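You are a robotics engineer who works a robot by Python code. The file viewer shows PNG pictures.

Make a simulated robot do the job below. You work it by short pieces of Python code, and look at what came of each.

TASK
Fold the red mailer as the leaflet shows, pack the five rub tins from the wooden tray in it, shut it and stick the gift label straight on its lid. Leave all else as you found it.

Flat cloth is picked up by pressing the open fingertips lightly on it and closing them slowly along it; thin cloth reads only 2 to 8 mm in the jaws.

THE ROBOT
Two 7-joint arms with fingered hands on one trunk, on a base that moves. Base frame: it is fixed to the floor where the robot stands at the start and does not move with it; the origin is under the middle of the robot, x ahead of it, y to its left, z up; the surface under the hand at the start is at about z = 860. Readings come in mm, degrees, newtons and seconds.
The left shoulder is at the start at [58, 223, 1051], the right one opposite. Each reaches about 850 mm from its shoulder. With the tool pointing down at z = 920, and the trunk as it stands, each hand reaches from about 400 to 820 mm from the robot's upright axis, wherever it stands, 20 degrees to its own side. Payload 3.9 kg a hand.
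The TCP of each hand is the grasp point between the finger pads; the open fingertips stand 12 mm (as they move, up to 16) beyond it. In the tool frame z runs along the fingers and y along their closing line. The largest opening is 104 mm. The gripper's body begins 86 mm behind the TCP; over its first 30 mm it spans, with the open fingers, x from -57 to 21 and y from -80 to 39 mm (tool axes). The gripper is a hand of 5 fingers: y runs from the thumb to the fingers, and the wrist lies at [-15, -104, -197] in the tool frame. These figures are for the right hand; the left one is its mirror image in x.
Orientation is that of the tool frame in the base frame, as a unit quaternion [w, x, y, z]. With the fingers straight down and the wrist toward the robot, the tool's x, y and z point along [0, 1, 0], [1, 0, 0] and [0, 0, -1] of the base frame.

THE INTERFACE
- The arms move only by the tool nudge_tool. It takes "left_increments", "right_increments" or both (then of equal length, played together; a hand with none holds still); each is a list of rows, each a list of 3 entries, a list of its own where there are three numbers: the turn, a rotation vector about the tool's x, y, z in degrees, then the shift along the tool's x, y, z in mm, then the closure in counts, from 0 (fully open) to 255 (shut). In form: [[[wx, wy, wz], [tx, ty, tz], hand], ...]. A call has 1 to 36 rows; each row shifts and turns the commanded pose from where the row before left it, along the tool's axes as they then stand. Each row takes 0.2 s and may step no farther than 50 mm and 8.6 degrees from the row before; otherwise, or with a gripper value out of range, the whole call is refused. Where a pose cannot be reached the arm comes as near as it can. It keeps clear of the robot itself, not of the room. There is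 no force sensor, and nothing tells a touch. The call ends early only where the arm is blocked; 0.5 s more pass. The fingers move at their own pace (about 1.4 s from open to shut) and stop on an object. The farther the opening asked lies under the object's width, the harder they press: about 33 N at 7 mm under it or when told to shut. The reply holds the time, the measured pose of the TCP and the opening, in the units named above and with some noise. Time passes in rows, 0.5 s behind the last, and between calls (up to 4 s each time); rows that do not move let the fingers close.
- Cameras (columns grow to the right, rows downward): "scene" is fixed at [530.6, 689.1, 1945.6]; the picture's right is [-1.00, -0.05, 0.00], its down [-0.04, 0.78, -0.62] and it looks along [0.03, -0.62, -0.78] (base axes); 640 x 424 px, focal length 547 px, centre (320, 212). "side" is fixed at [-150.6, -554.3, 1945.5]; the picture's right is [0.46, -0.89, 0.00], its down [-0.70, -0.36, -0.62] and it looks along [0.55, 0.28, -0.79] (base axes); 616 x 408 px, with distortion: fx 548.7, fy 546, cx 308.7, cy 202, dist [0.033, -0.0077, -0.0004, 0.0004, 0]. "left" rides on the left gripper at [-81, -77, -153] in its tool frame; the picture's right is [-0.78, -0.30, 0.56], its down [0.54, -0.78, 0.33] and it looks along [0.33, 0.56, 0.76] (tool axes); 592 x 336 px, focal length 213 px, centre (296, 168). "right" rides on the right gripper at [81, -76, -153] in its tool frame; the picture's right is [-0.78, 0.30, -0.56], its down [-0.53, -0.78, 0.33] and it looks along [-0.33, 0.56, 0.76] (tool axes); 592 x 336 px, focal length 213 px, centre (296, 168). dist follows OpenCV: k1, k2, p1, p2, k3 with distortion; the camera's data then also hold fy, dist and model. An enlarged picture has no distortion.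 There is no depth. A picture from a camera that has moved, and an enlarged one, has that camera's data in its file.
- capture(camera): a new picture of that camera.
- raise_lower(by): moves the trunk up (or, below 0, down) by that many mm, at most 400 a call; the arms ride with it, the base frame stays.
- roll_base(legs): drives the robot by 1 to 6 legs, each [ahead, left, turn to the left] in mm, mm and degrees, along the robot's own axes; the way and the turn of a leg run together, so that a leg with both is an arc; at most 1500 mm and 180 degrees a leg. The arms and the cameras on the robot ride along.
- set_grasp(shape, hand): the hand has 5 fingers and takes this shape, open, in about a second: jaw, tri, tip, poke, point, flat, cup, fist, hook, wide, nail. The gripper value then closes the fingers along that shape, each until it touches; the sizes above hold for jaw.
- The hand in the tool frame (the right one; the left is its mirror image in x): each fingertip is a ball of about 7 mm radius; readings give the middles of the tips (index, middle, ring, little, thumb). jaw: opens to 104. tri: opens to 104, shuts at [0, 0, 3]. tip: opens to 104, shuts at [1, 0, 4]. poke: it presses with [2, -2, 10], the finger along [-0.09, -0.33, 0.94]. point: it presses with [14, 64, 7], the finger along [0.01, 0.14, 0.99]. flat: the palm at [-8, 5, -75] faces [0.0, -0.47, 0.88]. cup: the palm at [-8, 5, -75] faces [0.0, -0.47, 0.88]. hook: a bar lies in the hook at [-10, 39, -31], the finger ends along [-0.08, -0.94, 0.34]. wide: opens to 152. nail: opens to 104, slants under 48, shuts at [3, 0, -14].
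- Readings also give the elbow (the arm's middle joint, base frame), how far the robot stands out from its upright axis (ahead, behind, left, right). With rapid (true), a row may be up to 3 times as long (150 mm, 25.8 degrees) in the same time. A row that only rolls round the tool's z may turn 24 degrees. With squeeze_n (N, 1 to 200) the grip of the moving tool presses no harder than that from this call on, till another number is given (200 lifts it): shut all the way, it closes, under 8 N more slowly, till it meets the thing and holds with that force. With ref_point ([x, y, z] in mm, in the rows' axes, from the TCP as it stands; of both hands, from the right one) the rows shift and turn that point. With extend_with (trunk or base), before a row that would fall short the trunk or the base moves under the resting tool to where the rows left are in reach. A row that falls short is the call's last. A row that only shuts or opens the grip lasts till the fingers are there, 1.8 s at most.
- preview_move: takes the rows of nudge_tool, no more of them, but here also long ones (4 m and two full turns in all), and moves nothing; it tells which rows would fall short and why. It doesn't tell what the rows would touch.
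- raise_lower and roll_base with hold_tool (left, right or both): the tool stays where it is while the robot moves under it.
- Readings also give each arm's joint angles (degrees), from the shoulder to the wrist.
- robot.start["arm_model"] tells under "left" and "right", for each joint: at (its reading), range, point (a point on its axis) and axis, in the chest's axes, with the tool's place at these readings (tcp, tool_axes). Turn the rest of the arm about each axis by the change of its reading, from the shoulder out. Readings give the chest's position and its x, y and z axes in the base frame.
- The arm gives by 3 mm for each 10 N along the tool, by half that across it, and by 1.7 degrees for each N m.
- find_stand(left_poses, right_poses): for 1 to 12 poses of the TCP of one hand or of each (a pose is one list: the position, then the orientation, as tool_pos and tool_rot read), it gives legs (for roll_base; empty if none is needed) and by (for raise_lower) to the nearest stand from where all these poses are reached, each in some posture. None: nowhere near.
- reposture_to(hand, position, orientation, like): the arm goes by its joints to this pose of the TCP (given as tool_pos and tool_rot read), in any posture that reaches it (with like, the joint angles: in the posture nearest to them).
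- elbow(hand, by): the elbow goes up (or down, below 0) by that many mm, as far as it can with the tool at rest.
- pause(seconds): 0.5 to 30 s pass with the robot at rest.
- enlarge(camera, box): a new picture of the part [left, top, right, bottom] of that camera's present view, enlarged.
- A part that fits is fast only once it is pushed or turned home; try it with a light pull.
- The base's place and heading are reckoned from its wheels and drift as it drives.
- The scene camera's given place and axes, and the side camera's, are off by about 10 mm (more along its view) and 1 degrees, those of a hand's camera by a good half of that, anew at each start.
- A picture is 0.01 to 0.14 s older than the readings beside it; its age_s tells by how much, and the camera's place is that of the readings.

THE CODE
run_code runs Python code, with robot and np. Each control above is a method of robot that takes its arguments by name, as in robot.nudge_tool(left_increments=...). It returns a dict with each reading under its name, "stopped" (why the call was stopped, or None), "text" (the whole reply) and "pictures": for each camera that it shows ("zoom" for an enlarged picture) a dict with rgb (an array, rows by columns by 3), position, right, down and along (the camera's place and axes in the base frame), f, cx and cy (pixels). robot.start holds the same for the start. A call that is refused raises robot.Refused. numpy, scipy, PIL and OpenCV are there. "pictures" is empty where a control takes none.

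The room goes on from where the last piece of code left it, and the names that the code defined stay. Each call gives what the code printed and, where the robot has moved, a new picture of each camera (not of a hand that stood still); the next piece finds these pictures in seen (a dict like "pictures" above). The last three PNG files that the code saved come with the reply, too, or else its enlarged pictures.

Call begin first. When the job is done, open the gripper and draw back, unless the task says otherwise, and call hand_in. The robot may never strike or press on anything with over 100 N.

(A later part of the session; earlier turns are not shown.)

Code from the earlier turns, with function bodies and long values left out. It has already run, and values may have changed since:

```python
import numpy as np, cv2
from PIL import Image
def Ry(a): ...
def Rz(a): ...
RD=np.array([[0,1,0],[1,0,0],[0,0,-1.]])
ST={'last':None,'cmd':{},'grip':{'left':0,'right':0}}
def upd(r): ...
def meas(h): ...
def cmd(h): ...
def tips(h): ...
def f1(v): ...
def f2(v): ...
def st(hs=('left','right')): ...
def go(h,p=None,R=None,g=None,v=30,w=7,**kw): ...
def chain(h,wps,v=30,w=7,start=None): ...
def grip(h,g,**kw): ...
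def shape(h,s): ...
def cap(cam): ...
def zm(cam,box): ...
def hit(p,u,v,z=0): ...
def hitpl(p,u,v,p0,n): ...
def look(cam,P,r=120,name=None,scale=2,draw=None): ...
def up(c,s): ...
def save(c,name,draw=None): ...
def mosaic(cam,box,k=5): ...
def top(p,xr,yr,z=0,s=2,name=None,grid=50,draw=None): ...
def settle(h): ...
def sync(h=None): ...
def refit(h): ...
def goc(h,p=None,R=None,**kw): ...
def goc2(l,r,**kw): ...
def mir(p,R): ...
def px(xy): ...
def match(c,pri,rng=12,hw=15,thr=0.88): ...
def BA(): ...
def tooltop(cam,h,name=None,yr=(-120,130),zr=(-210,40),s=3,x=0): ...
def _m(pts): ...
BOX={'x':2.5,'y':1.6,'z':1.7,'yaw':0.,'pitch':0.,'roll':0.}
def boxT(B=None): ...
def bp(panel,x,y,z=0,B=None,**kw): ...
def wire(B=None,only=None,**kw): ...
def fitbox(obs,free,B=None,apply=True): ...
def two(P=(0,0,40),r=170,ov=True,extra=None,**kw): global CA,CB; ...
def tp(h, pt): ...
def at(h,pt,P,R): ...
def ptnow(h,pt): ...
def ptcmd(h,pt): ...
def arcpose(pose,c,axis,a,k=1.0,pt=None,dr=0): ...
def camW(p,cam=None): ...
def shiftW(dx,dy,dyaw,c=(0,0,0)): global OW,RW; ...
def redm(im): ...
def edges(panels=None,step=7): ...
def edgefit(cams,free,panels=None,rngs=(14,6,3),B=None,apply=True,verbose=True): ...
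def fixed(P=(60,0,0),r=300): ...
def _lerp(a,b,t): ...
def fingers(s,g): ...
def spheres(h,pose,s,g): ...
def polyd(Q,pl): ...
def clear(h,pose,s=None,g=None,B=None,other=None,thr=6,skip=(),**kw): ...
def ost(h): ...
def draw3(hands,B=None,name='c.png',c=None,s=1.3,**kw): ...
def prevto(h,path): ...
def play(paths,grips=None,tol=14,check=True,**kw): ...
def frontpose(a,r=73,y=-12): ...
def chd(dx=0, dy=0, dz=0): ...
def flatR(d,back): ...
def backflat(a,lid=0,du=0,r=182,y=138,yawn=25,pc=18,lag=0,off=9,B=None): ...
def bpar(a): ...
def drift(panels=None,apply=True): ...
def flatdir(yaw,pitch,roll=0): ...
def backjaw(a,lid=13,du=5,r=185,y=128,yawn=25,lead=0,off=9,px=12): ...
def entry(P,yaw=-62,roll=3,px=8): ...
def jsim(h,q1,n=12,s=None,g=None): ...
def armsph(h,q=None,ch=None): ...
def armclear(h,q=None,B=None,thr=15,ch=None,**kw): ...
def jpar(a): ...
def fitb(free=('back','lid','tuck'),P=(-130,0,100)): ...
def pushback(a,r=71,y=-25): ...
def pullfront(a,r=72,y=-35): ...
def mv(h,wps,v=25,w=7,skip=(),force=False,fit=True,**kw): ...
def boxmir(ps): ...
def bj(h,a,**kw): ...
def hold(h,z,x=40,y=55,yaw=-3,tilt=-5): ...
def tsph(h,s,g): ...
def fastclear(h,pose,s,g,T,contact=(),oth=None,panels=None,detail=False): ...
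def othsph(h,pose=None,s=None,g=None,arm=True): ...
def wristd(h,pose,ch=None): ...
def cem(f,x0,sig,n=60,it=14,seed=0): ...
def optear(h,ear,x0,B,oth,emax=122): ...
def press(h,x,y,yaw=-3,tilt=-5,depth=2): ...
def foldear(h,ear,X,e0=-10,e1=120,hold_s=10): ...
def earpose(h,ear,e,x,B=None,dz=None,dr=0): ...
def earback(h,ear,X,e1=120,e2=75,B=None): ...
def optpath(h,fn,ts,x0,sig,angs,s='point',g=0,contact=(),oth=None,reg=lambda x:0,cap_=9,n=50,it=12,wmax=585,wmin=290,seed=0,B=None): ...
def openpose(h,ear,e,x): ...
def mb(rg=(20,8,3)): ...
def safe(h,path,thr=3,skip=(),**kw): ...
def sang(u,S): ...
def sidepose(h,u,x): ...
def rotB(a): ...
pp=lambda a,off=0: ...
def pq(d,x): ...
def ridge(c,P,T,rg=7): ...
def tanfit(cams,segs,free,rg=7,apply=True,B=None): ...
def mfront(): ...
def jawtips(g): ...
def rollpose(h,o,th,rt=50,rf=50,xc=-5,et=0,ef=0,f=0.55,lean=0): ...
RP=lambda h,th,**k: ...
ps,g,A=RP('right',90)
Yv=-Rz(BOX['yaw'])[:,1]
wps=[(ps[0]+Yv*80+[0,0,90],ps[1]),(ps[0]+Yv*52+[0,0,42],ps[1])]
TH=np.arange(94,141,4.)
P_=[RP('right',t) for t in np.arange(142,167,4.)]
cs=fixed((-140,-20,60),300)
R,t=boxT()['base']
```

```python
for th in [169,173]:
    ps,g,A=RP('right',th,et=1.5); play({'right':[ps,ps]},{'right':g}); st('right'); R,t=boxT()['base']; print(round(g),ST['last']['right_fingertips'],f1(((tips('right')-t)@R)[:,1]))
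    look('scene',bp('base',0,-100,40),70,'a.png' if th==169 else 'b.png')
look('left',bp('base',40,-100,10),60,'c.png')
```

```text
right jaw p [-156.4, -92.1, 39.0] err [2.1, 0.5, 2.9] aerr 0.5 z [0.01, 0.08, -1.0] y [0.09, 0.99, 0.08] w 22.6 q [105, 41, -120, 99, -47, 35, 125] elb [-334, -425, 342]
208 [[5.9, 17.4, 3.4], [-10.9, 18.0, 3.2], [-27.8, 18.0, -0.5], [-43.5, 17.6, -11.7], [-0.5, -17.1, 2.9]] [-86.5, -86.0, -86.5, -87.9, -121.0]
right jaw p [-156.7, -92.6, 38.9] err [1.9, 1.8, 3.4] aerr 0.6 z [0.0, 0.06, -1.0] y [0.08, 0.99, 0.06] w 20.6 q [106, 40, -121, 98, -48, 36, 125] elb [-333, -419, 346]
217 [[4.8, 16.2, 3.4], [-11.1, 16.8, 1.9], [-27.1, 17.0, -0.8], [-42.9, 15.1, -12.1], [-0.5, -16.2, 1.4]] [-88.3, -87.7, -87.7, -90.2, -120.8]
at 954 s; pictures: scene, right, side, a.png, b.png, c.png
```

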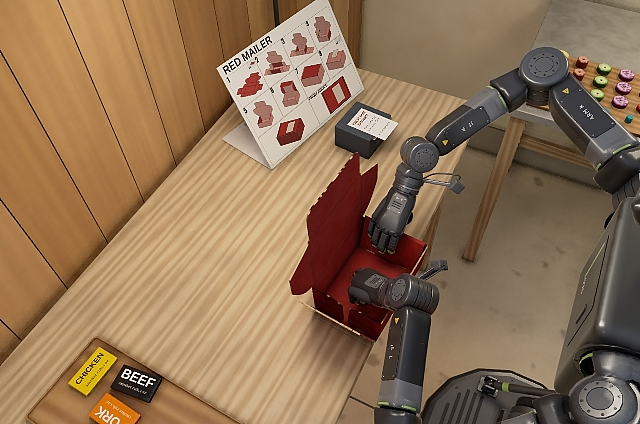

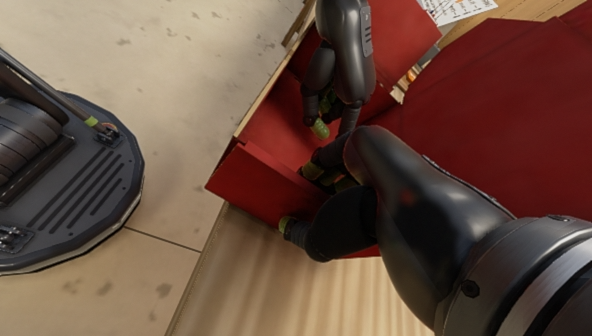

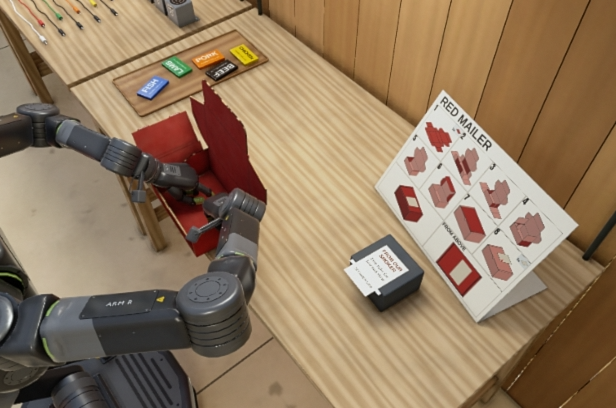

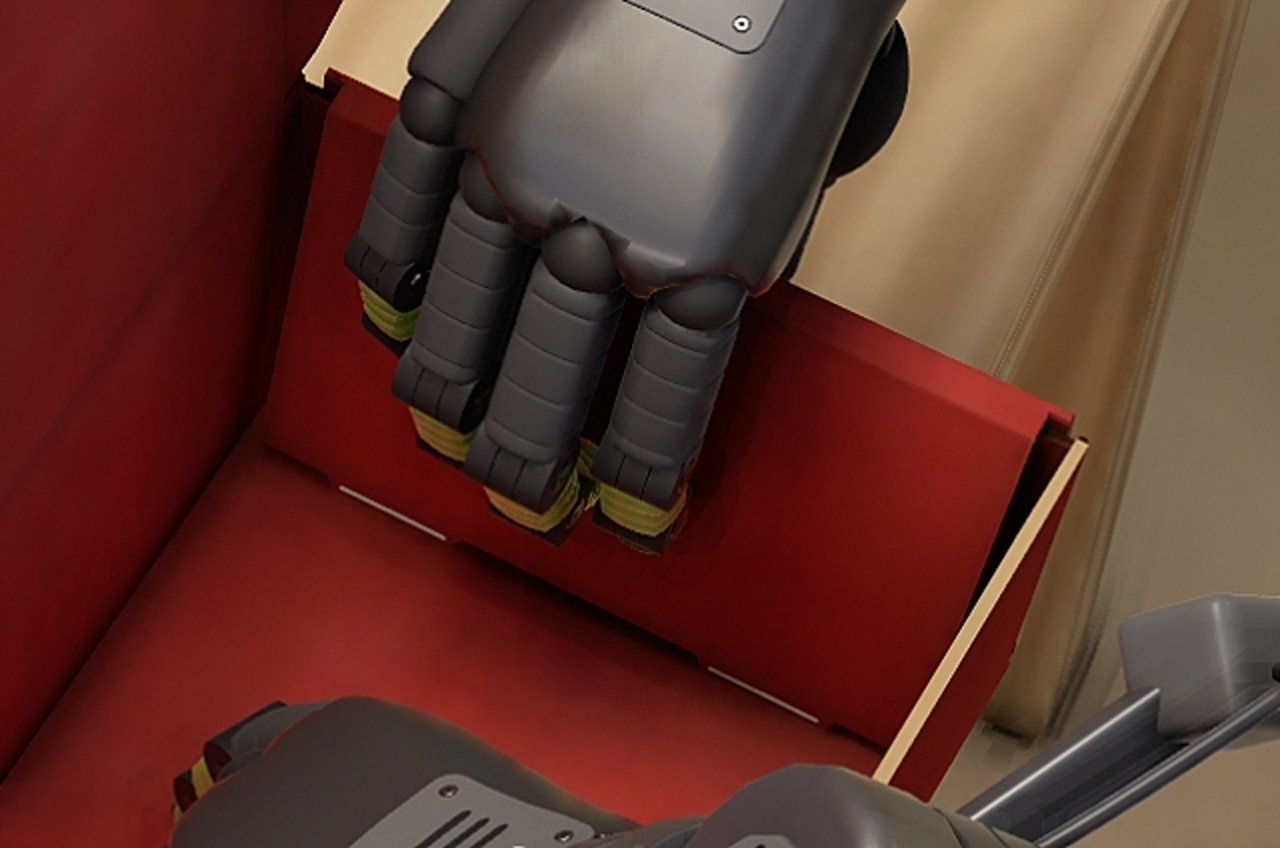

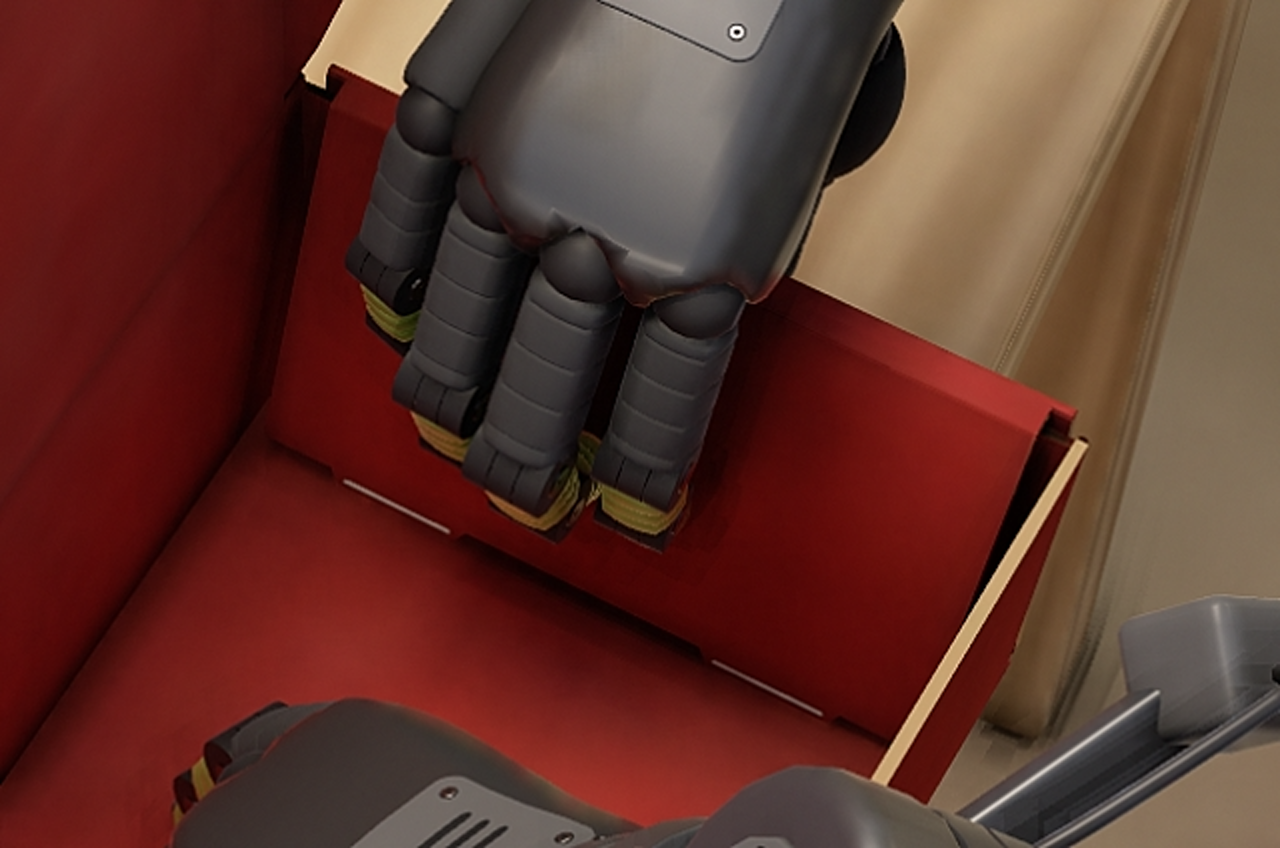

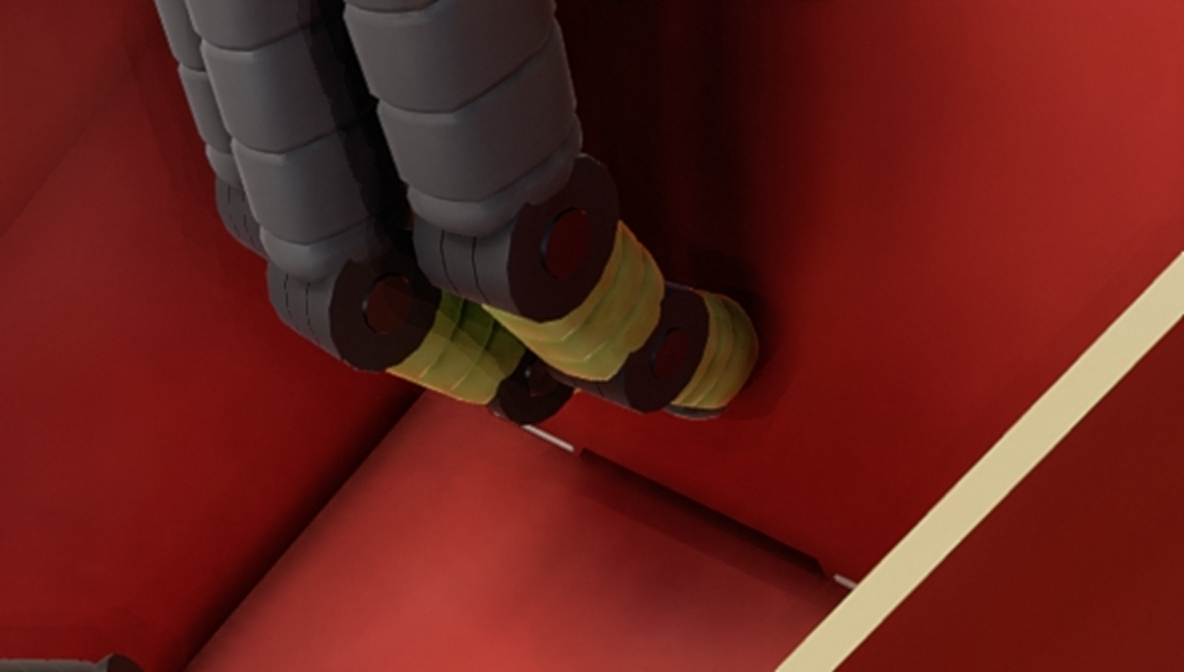

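```python
ps,g,A=RP('right',173,et=1.5); ps=(ps[0]+[0,0,4.5],ps[1]); play({'right':[ps,ps]},{'right':g}); st('right')
def tb(h):
    R,t=boxT()['base']; return f1(((tips(h)-t)@R)[:,1])
print(tb('right'))
ps,g,A=RP('right',177,et=1.0); ps=(ps[0]+[0,0,5.5],ps[1]); play({'right':[ps,ps]},{'right':g},squeeze_n=33); st('right'); print(g,tb('right'))
look('scene',bp('base',0,-100,40),70,'a.png');look('left',bp('base',40,-100,10),60,'c.png')
```

```text
right jaw p [-158.7, -92.7, 39.8] err [-0.0, 1.7, -0.2] aerr 0.7 z [-0.0, 0.06, -1.0] y [0.08, 0.99, 0.06] w 19.4 q [106, 41, -121, 98, -48, 36, 126] elb [-332, -419, 350]
[-89.5, -86.9, -87.7, -90.4, -121.0]
right jaw p [-157.5, -93.9, 42.2] err [1.3, 2.0, 1.6] aerr 0.7 z [0.0, 0.03, -1.0] y [0.09, 1.0, 0.03] w 15.7 q [107, 40, -122, 99, -49, 36, 128] elb [-332, -418, 356]
227.60703426635075 [-90.3, -90.0, -89.9, -93.4, -121.3]
at 956 s; pictures: scene, right, left, side, a.png, c.png
```

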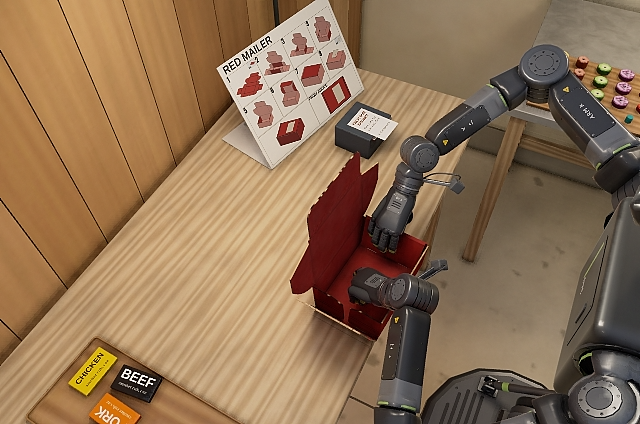

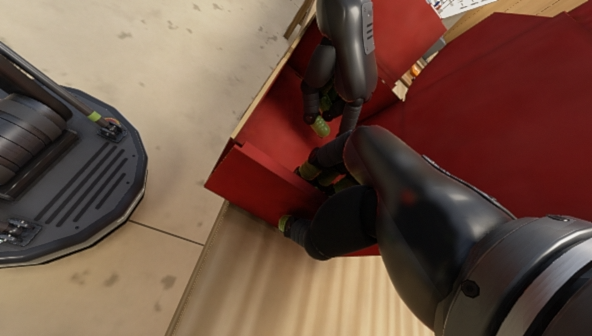

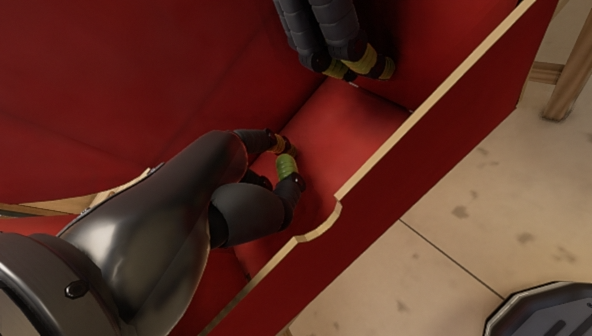

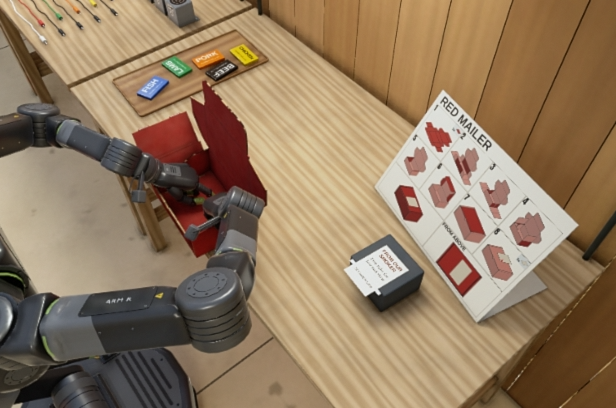

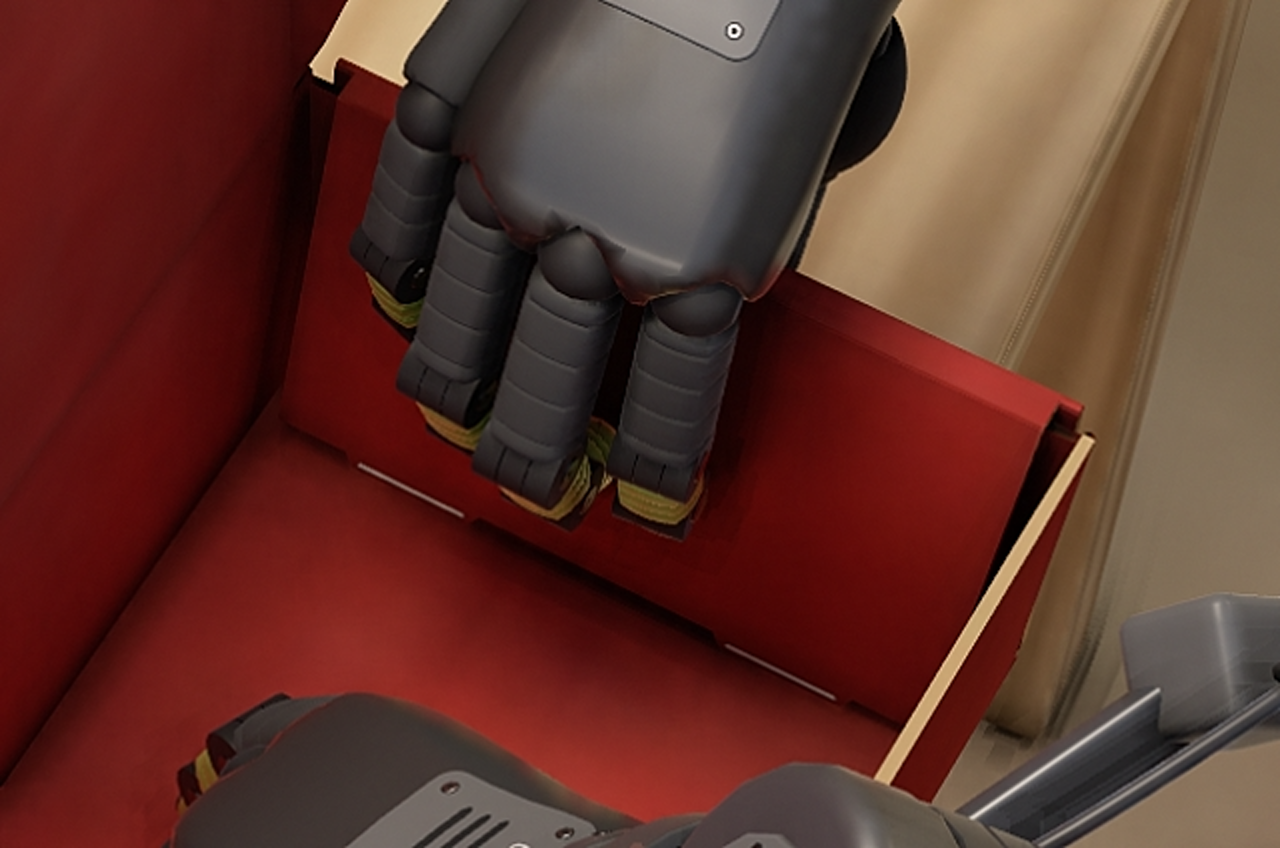

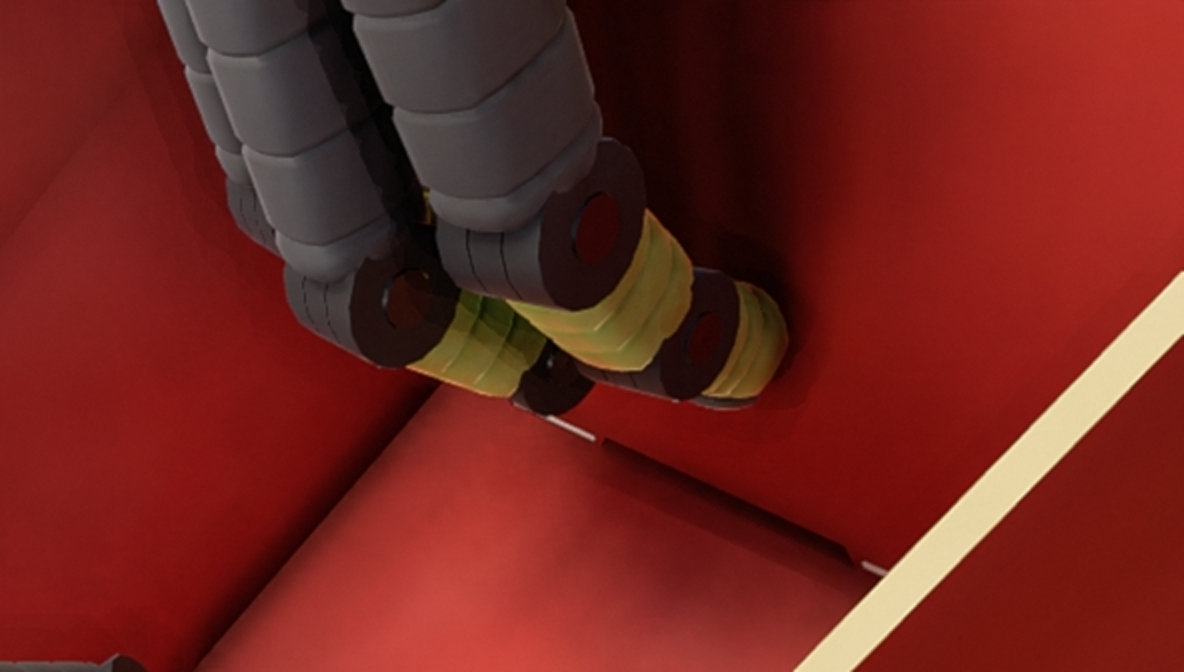

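```python
ps,g,A=RP('right',180,et=1.0); ps=(ps[0]+[0,0,7.5],ps[1]); play({'right':[ps,ps]},{'right':238}); st('right'); print(g,tb('right'))
look('scene',bp('base',0,-100,40),70,'a.png')
ps=(ps[0]+Yv*1.5+[0,0,0.5],ps[1]); play({'right':[ps,ps]},{'right':249}); st('right'); print(g,tb('right'))
look('scene',bp('base',0,-100,40),70,'b.png');look('left',bp('base',40,-100,10),60,'c.png')
```

```text
right jaw p [-158.9, -96.7, 39.9] err [0.1, 0.6, -2.4] aerr 0.6 z [-0.0, 0.01, -1.0] y [0.09, 1.0, 0.01] w 15.1 q [108, 39, -123, 99, -49, 37, 128] elb [-333, -416, 361]
234.64903846153842 [-94.5, -93.9, -94.4, -95.7, -124.1]
right jaw p [-158.0, -99.2, 41.1] err [1.1, -0.4, -1.7] aerr 0.5 z [-0.0, 0.01, -1.0] y [0.09, 1.0, 0.01] w 12.6 q [108, 40, -123, 99, -49, 37, 128] elb [-333, -417, 358]
234.64903846153842 [-100.1, -100.6, -99.3, -98.2, -123.1]
at 960 s; pictures: scene, right, side, a.png, b.png, c.png
```

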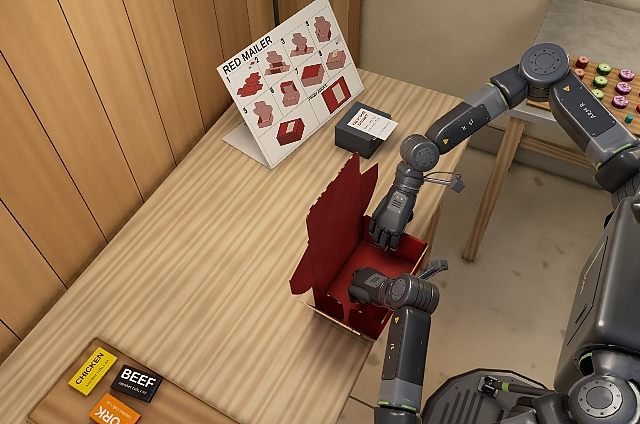

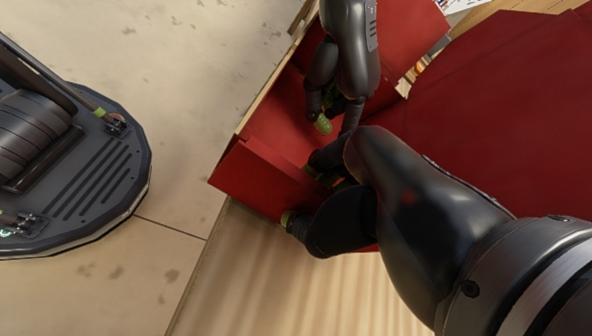

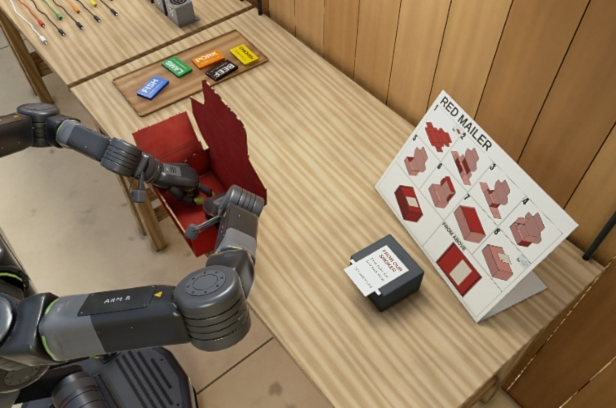

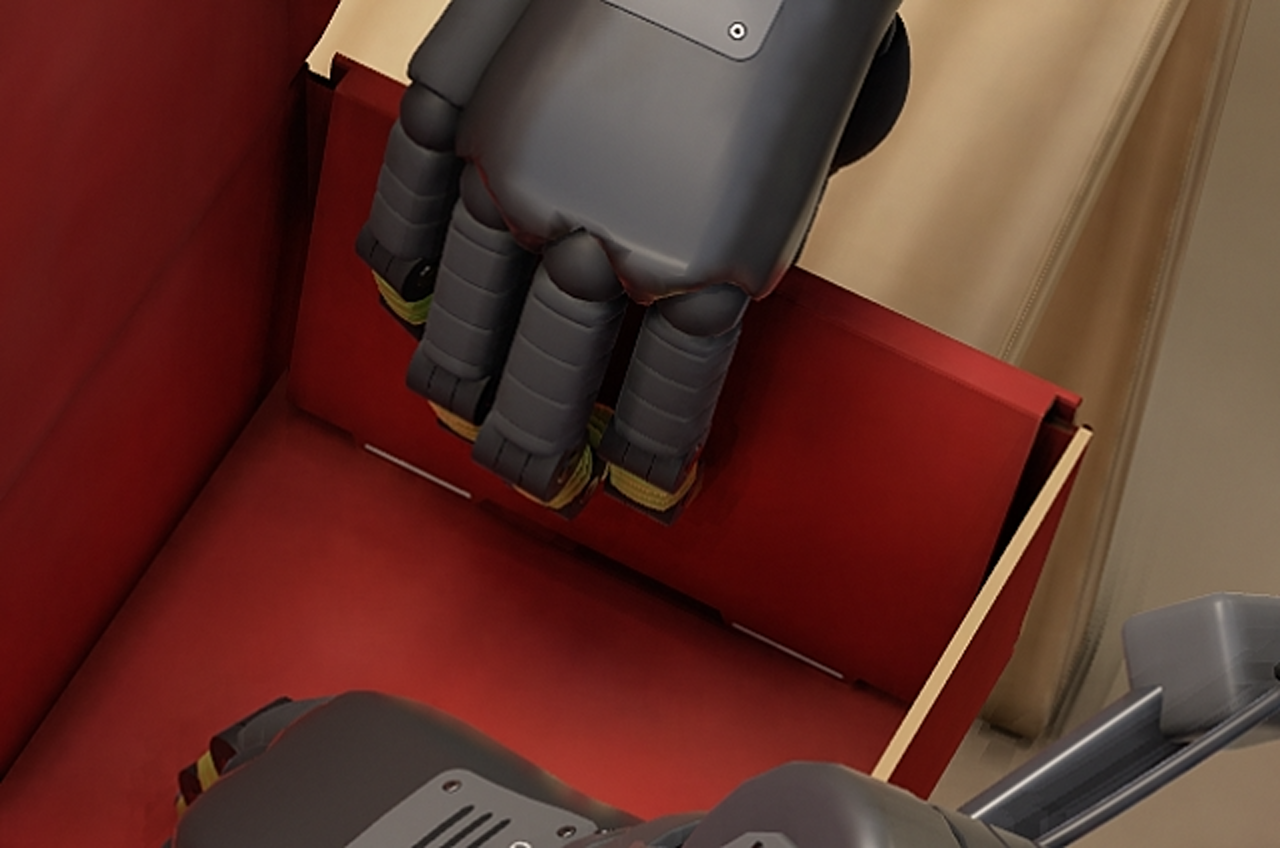

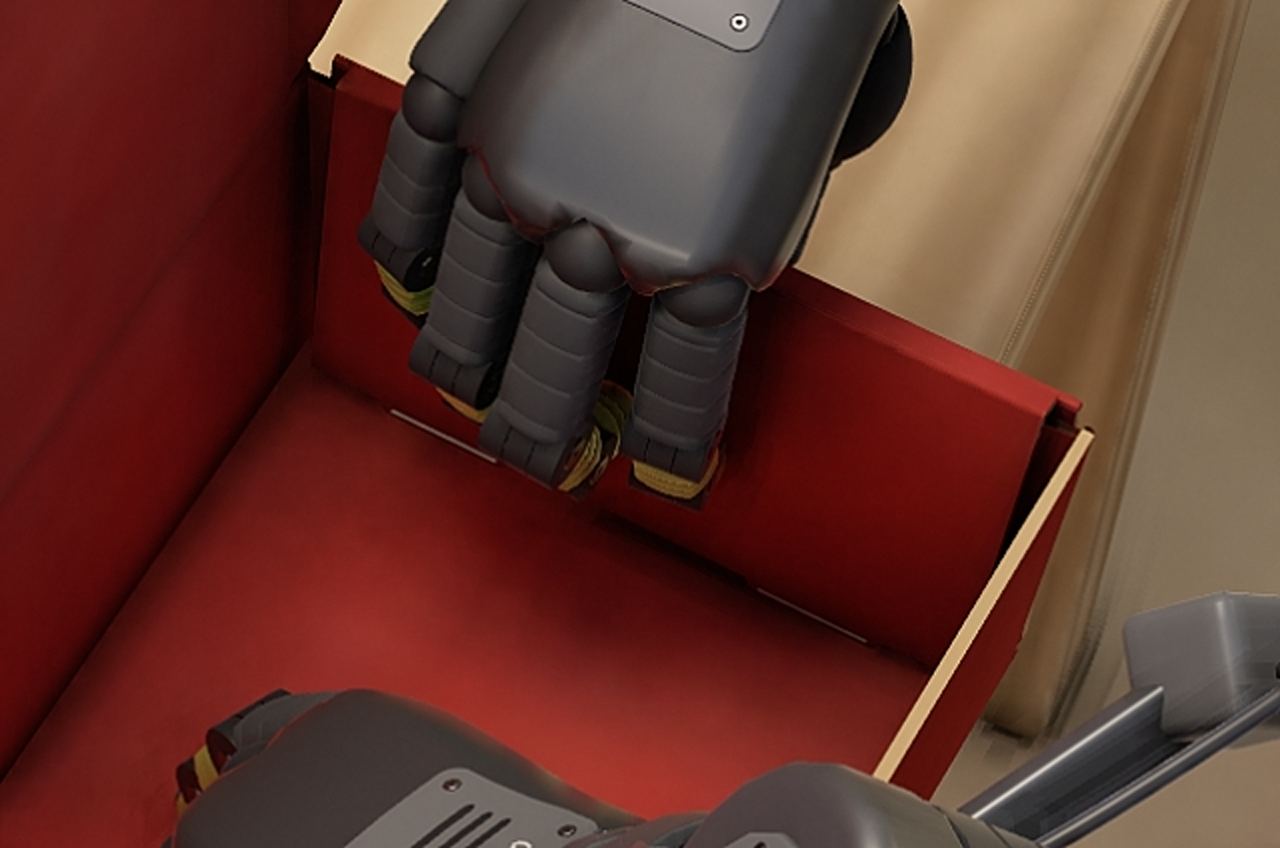

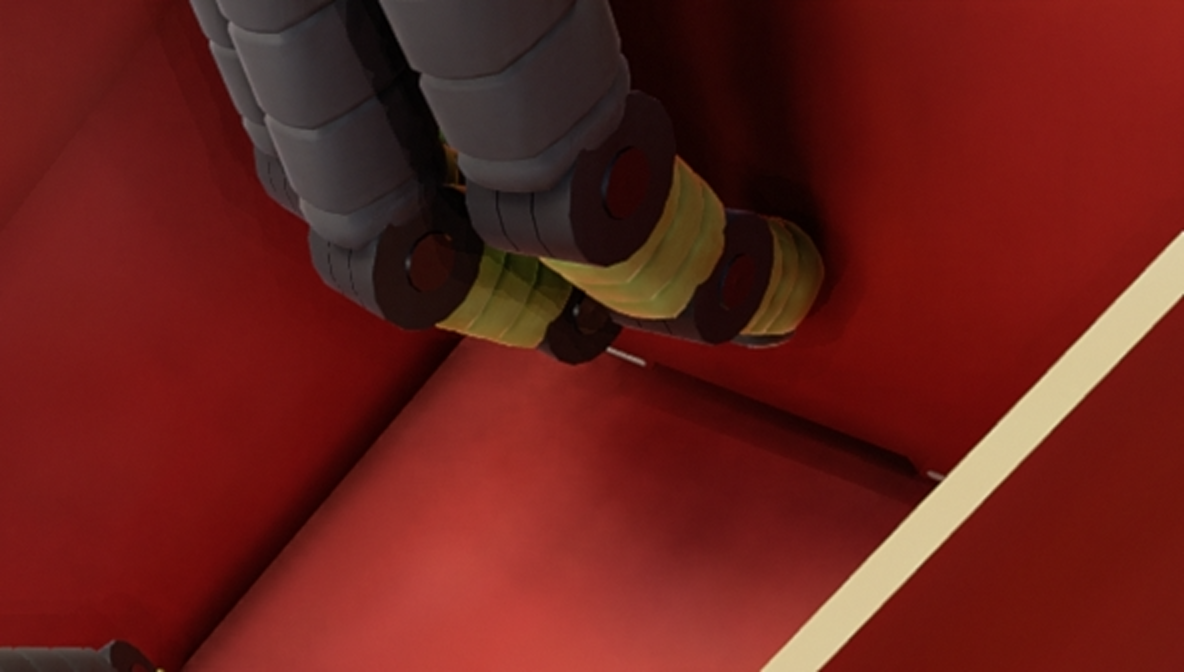

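```python
ps=(ps[0]+[0,0,-1.5],ps[1]); play({'right':[ps,ps,ps]},{'right':255}); st('right'); print(tb('right'),ST['last']['right_fingertips'])
look('scene',bp('base',0,-100,40),70,'a.png');look('left',bp('base',40,-100,10),40,'c.png')
```

```text
right jaw p [-158.7, -100.3, 37.7] err [0.4, -1.5, -3.6] aerr 0.3 z [-0.0, 0.0, -1.0] y [0.09, 1.0, 0.0] w 8.5 q [108, 40, -123, 99, -50, 37, 128] elb [-334, -418, 360]
[-102.1, -101.3, -101.6, -101.7, -120.6] [[4.4, 10.4, 3.0], [-10.9, 11.3, 1.9], [-27.0, 11.0, -1.3], [-43.7, 10.9, -12.2], [0.4, -8.1, 0.1]]
at 961 s; pictures: scene, right, side, a.png, c.png
```

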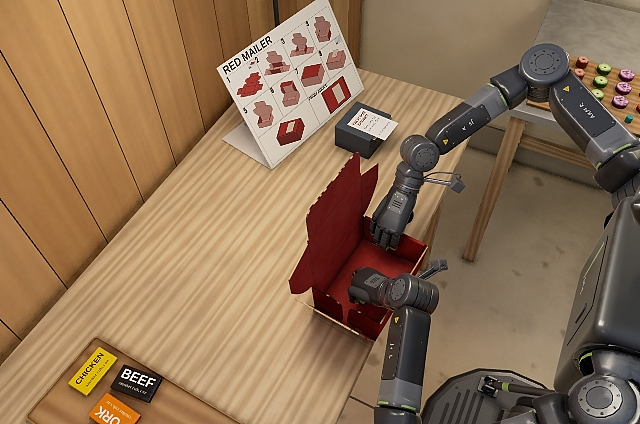

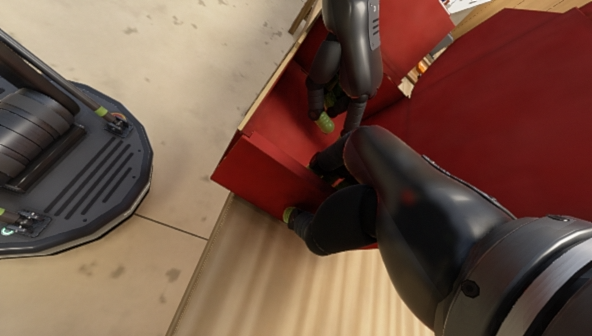

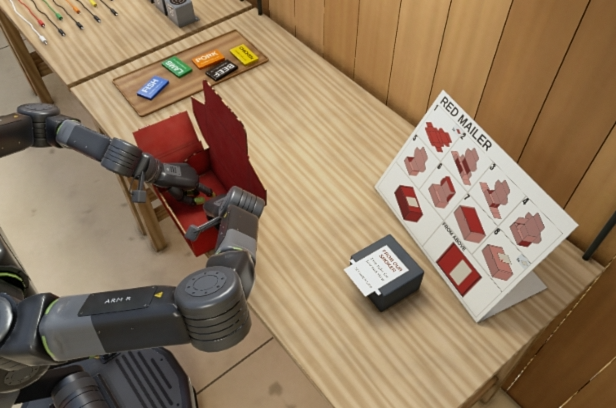

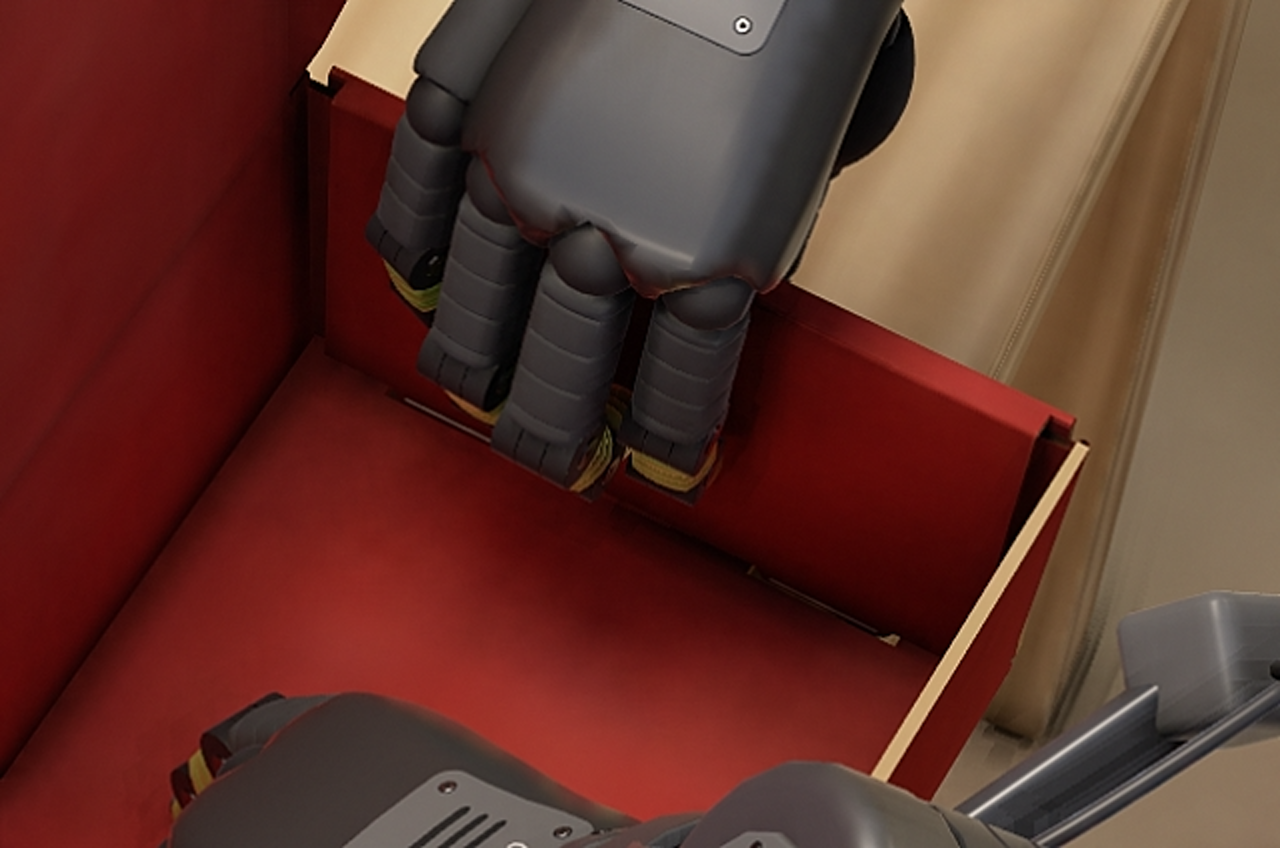

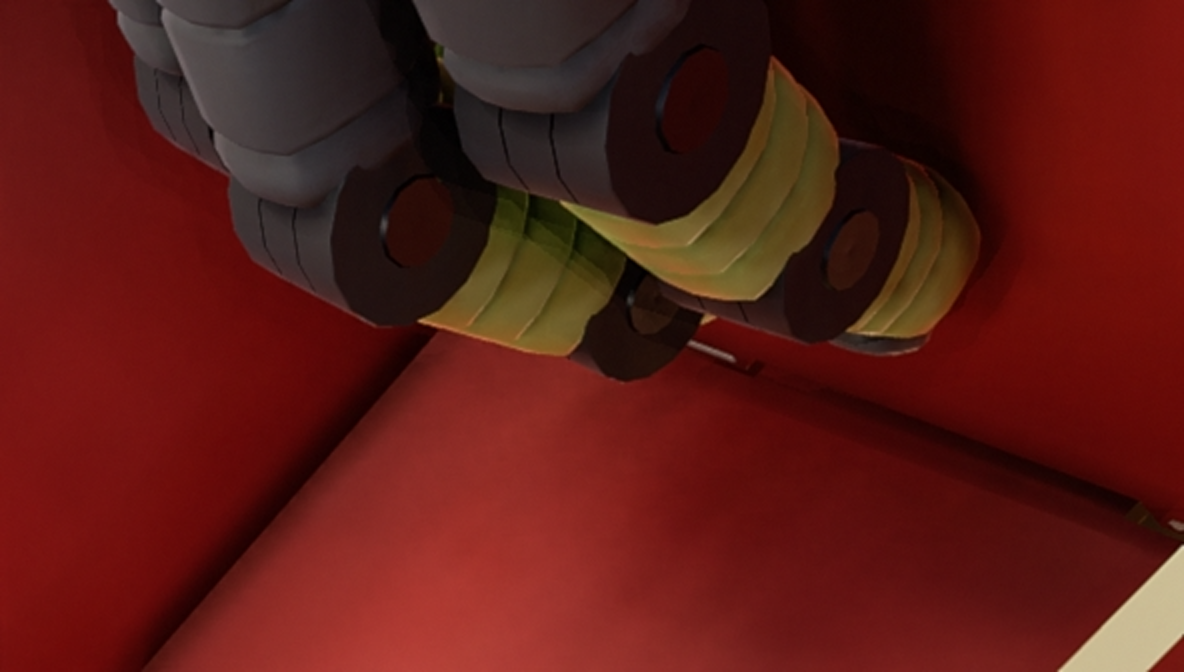

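```python
ps=(ps[0]+[0,0,-6.5],ps[1]); go('right',*ps,v=2); st('right')
upd(robot.pause(seconds=12))
look('scene',bp('base',0,-100,40),70,'c.png')
m=meas('right'); go('right',cmd('right')[0]+[0,0,m[0][2]-cmd('right')[0][2]],v=2)
play({'right':[cmd('right')]*5},{'right':[240,228,215,200,185]}); st('right')
c=cmd('right'); go('right',c[0]+[0,0,80],v=15); refit('right')
c=cmd('right'); mv('right',[(c[0]+[-30,-130,20],Rz(80)@Ry(-25)@RD)],force=True)
BOX.update(outR=90,spR=90,inR=90)
look('scene',bp('base',0,-100,40),70,'a.png');look('left',bp('base',40,-100,10),60,'b.png')
```

```text
right jaw p [-157.3, -99.5, 38.7] err [1.8, -0.7, 3.9] aerr 0.5 z [0.0, 0.01, -1.0] y [0.09, 1.0, 0.01] w 7.6 q [108, 39, -123, 99, -50, 36, 128] elb [-332, -418, 358]
right jaw p [-158.2, -97.3, 38.8] err [0.9, 1.5, 0.3] aerr 0.3 z [-0.0, 0.0, -1.0] y [0.09, 1.0, 0.0] w 28.2 q [108, 39, -123, 99, -50, 37, 129] elb [-329, -417, 360]
at 983 s; pictures: scene, right, left, side, c.png, a.png, b.png
```

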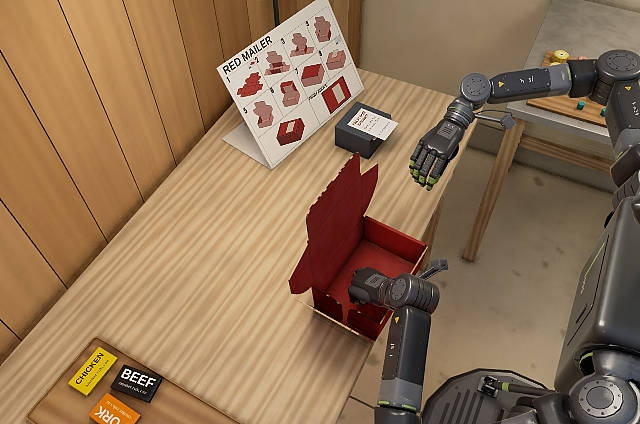

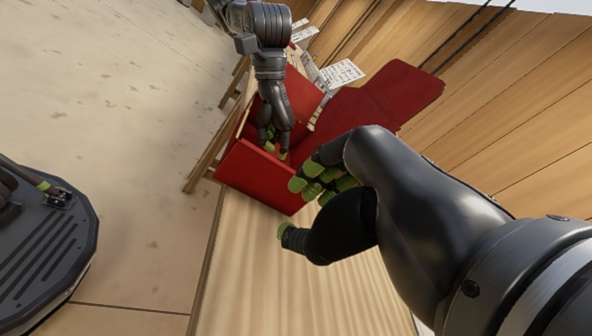

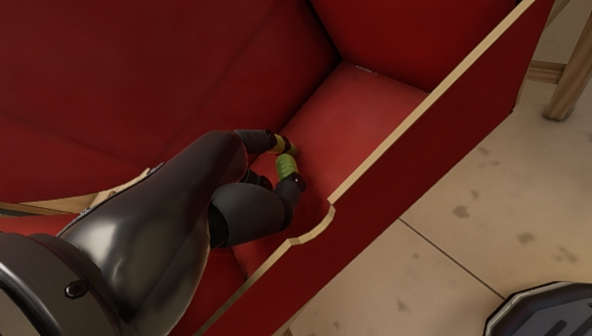

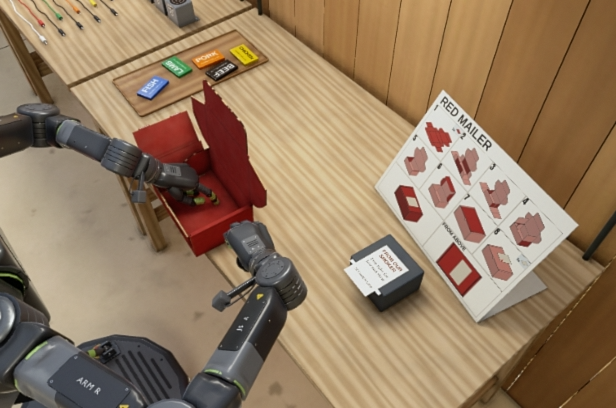

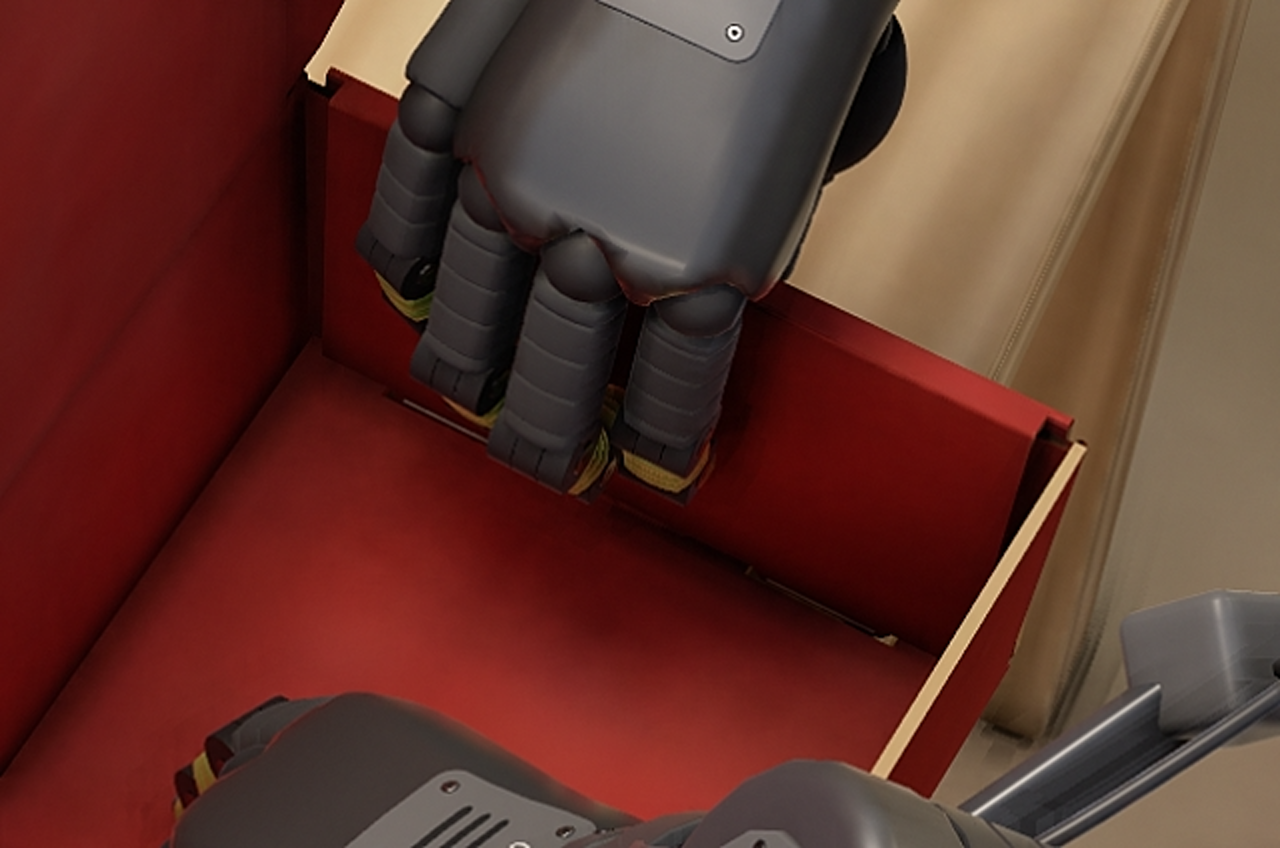

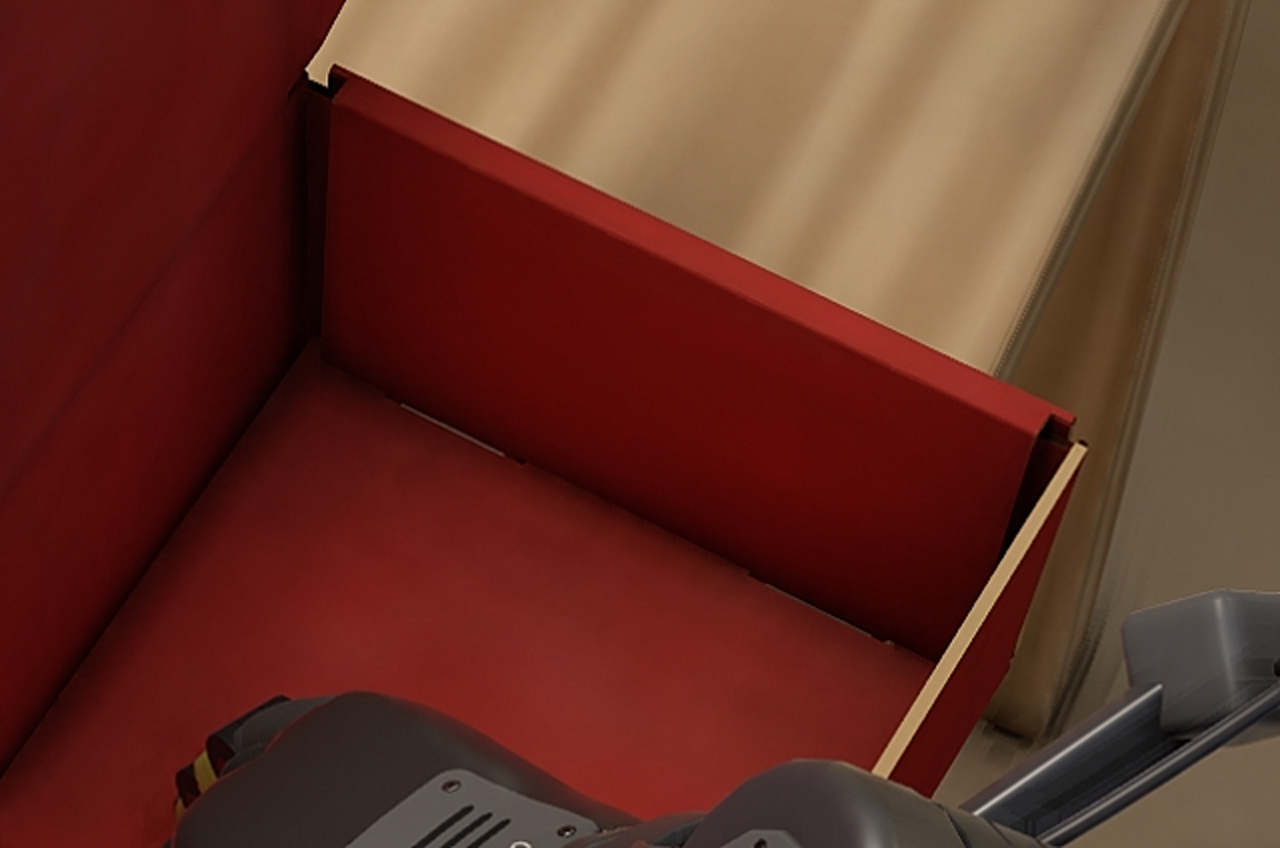

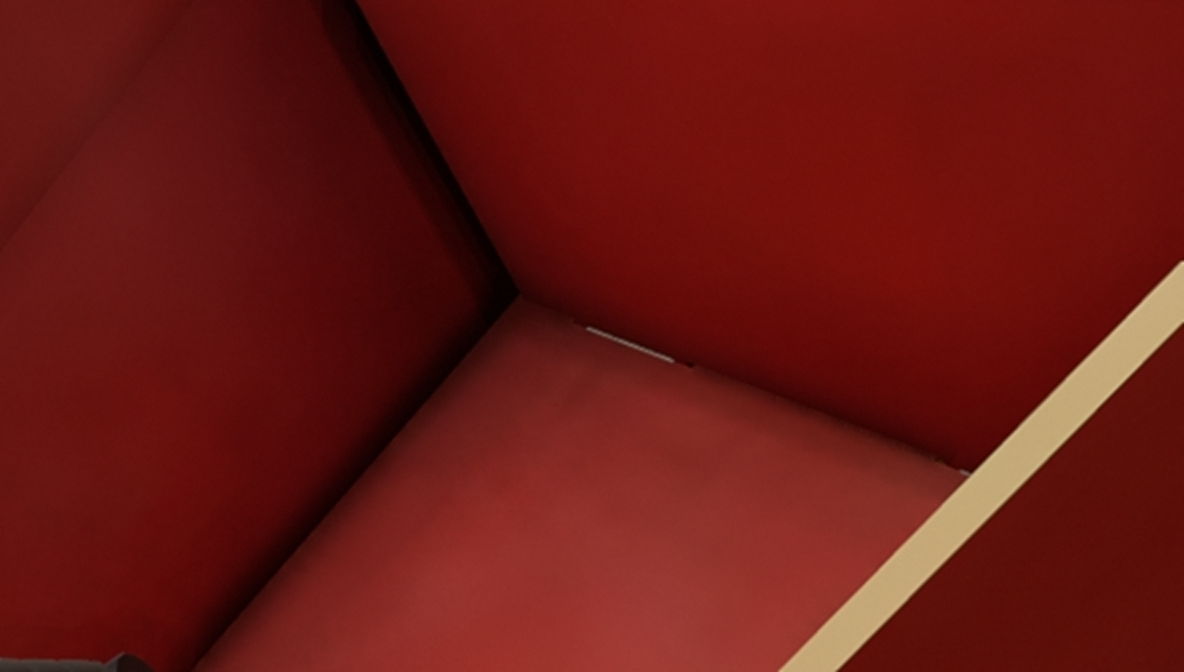

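```python
m=mosaic('side',[380,90,580,320],k=6); Image.fromarray(m['rgb']).save('a.png')
m2=mosaic('scene',[215,0,370,170],k=6); Image.fromarray(m2['rgb']).save('b.png')
```

```text
at 983 s; pictures: a.png, b.png
```

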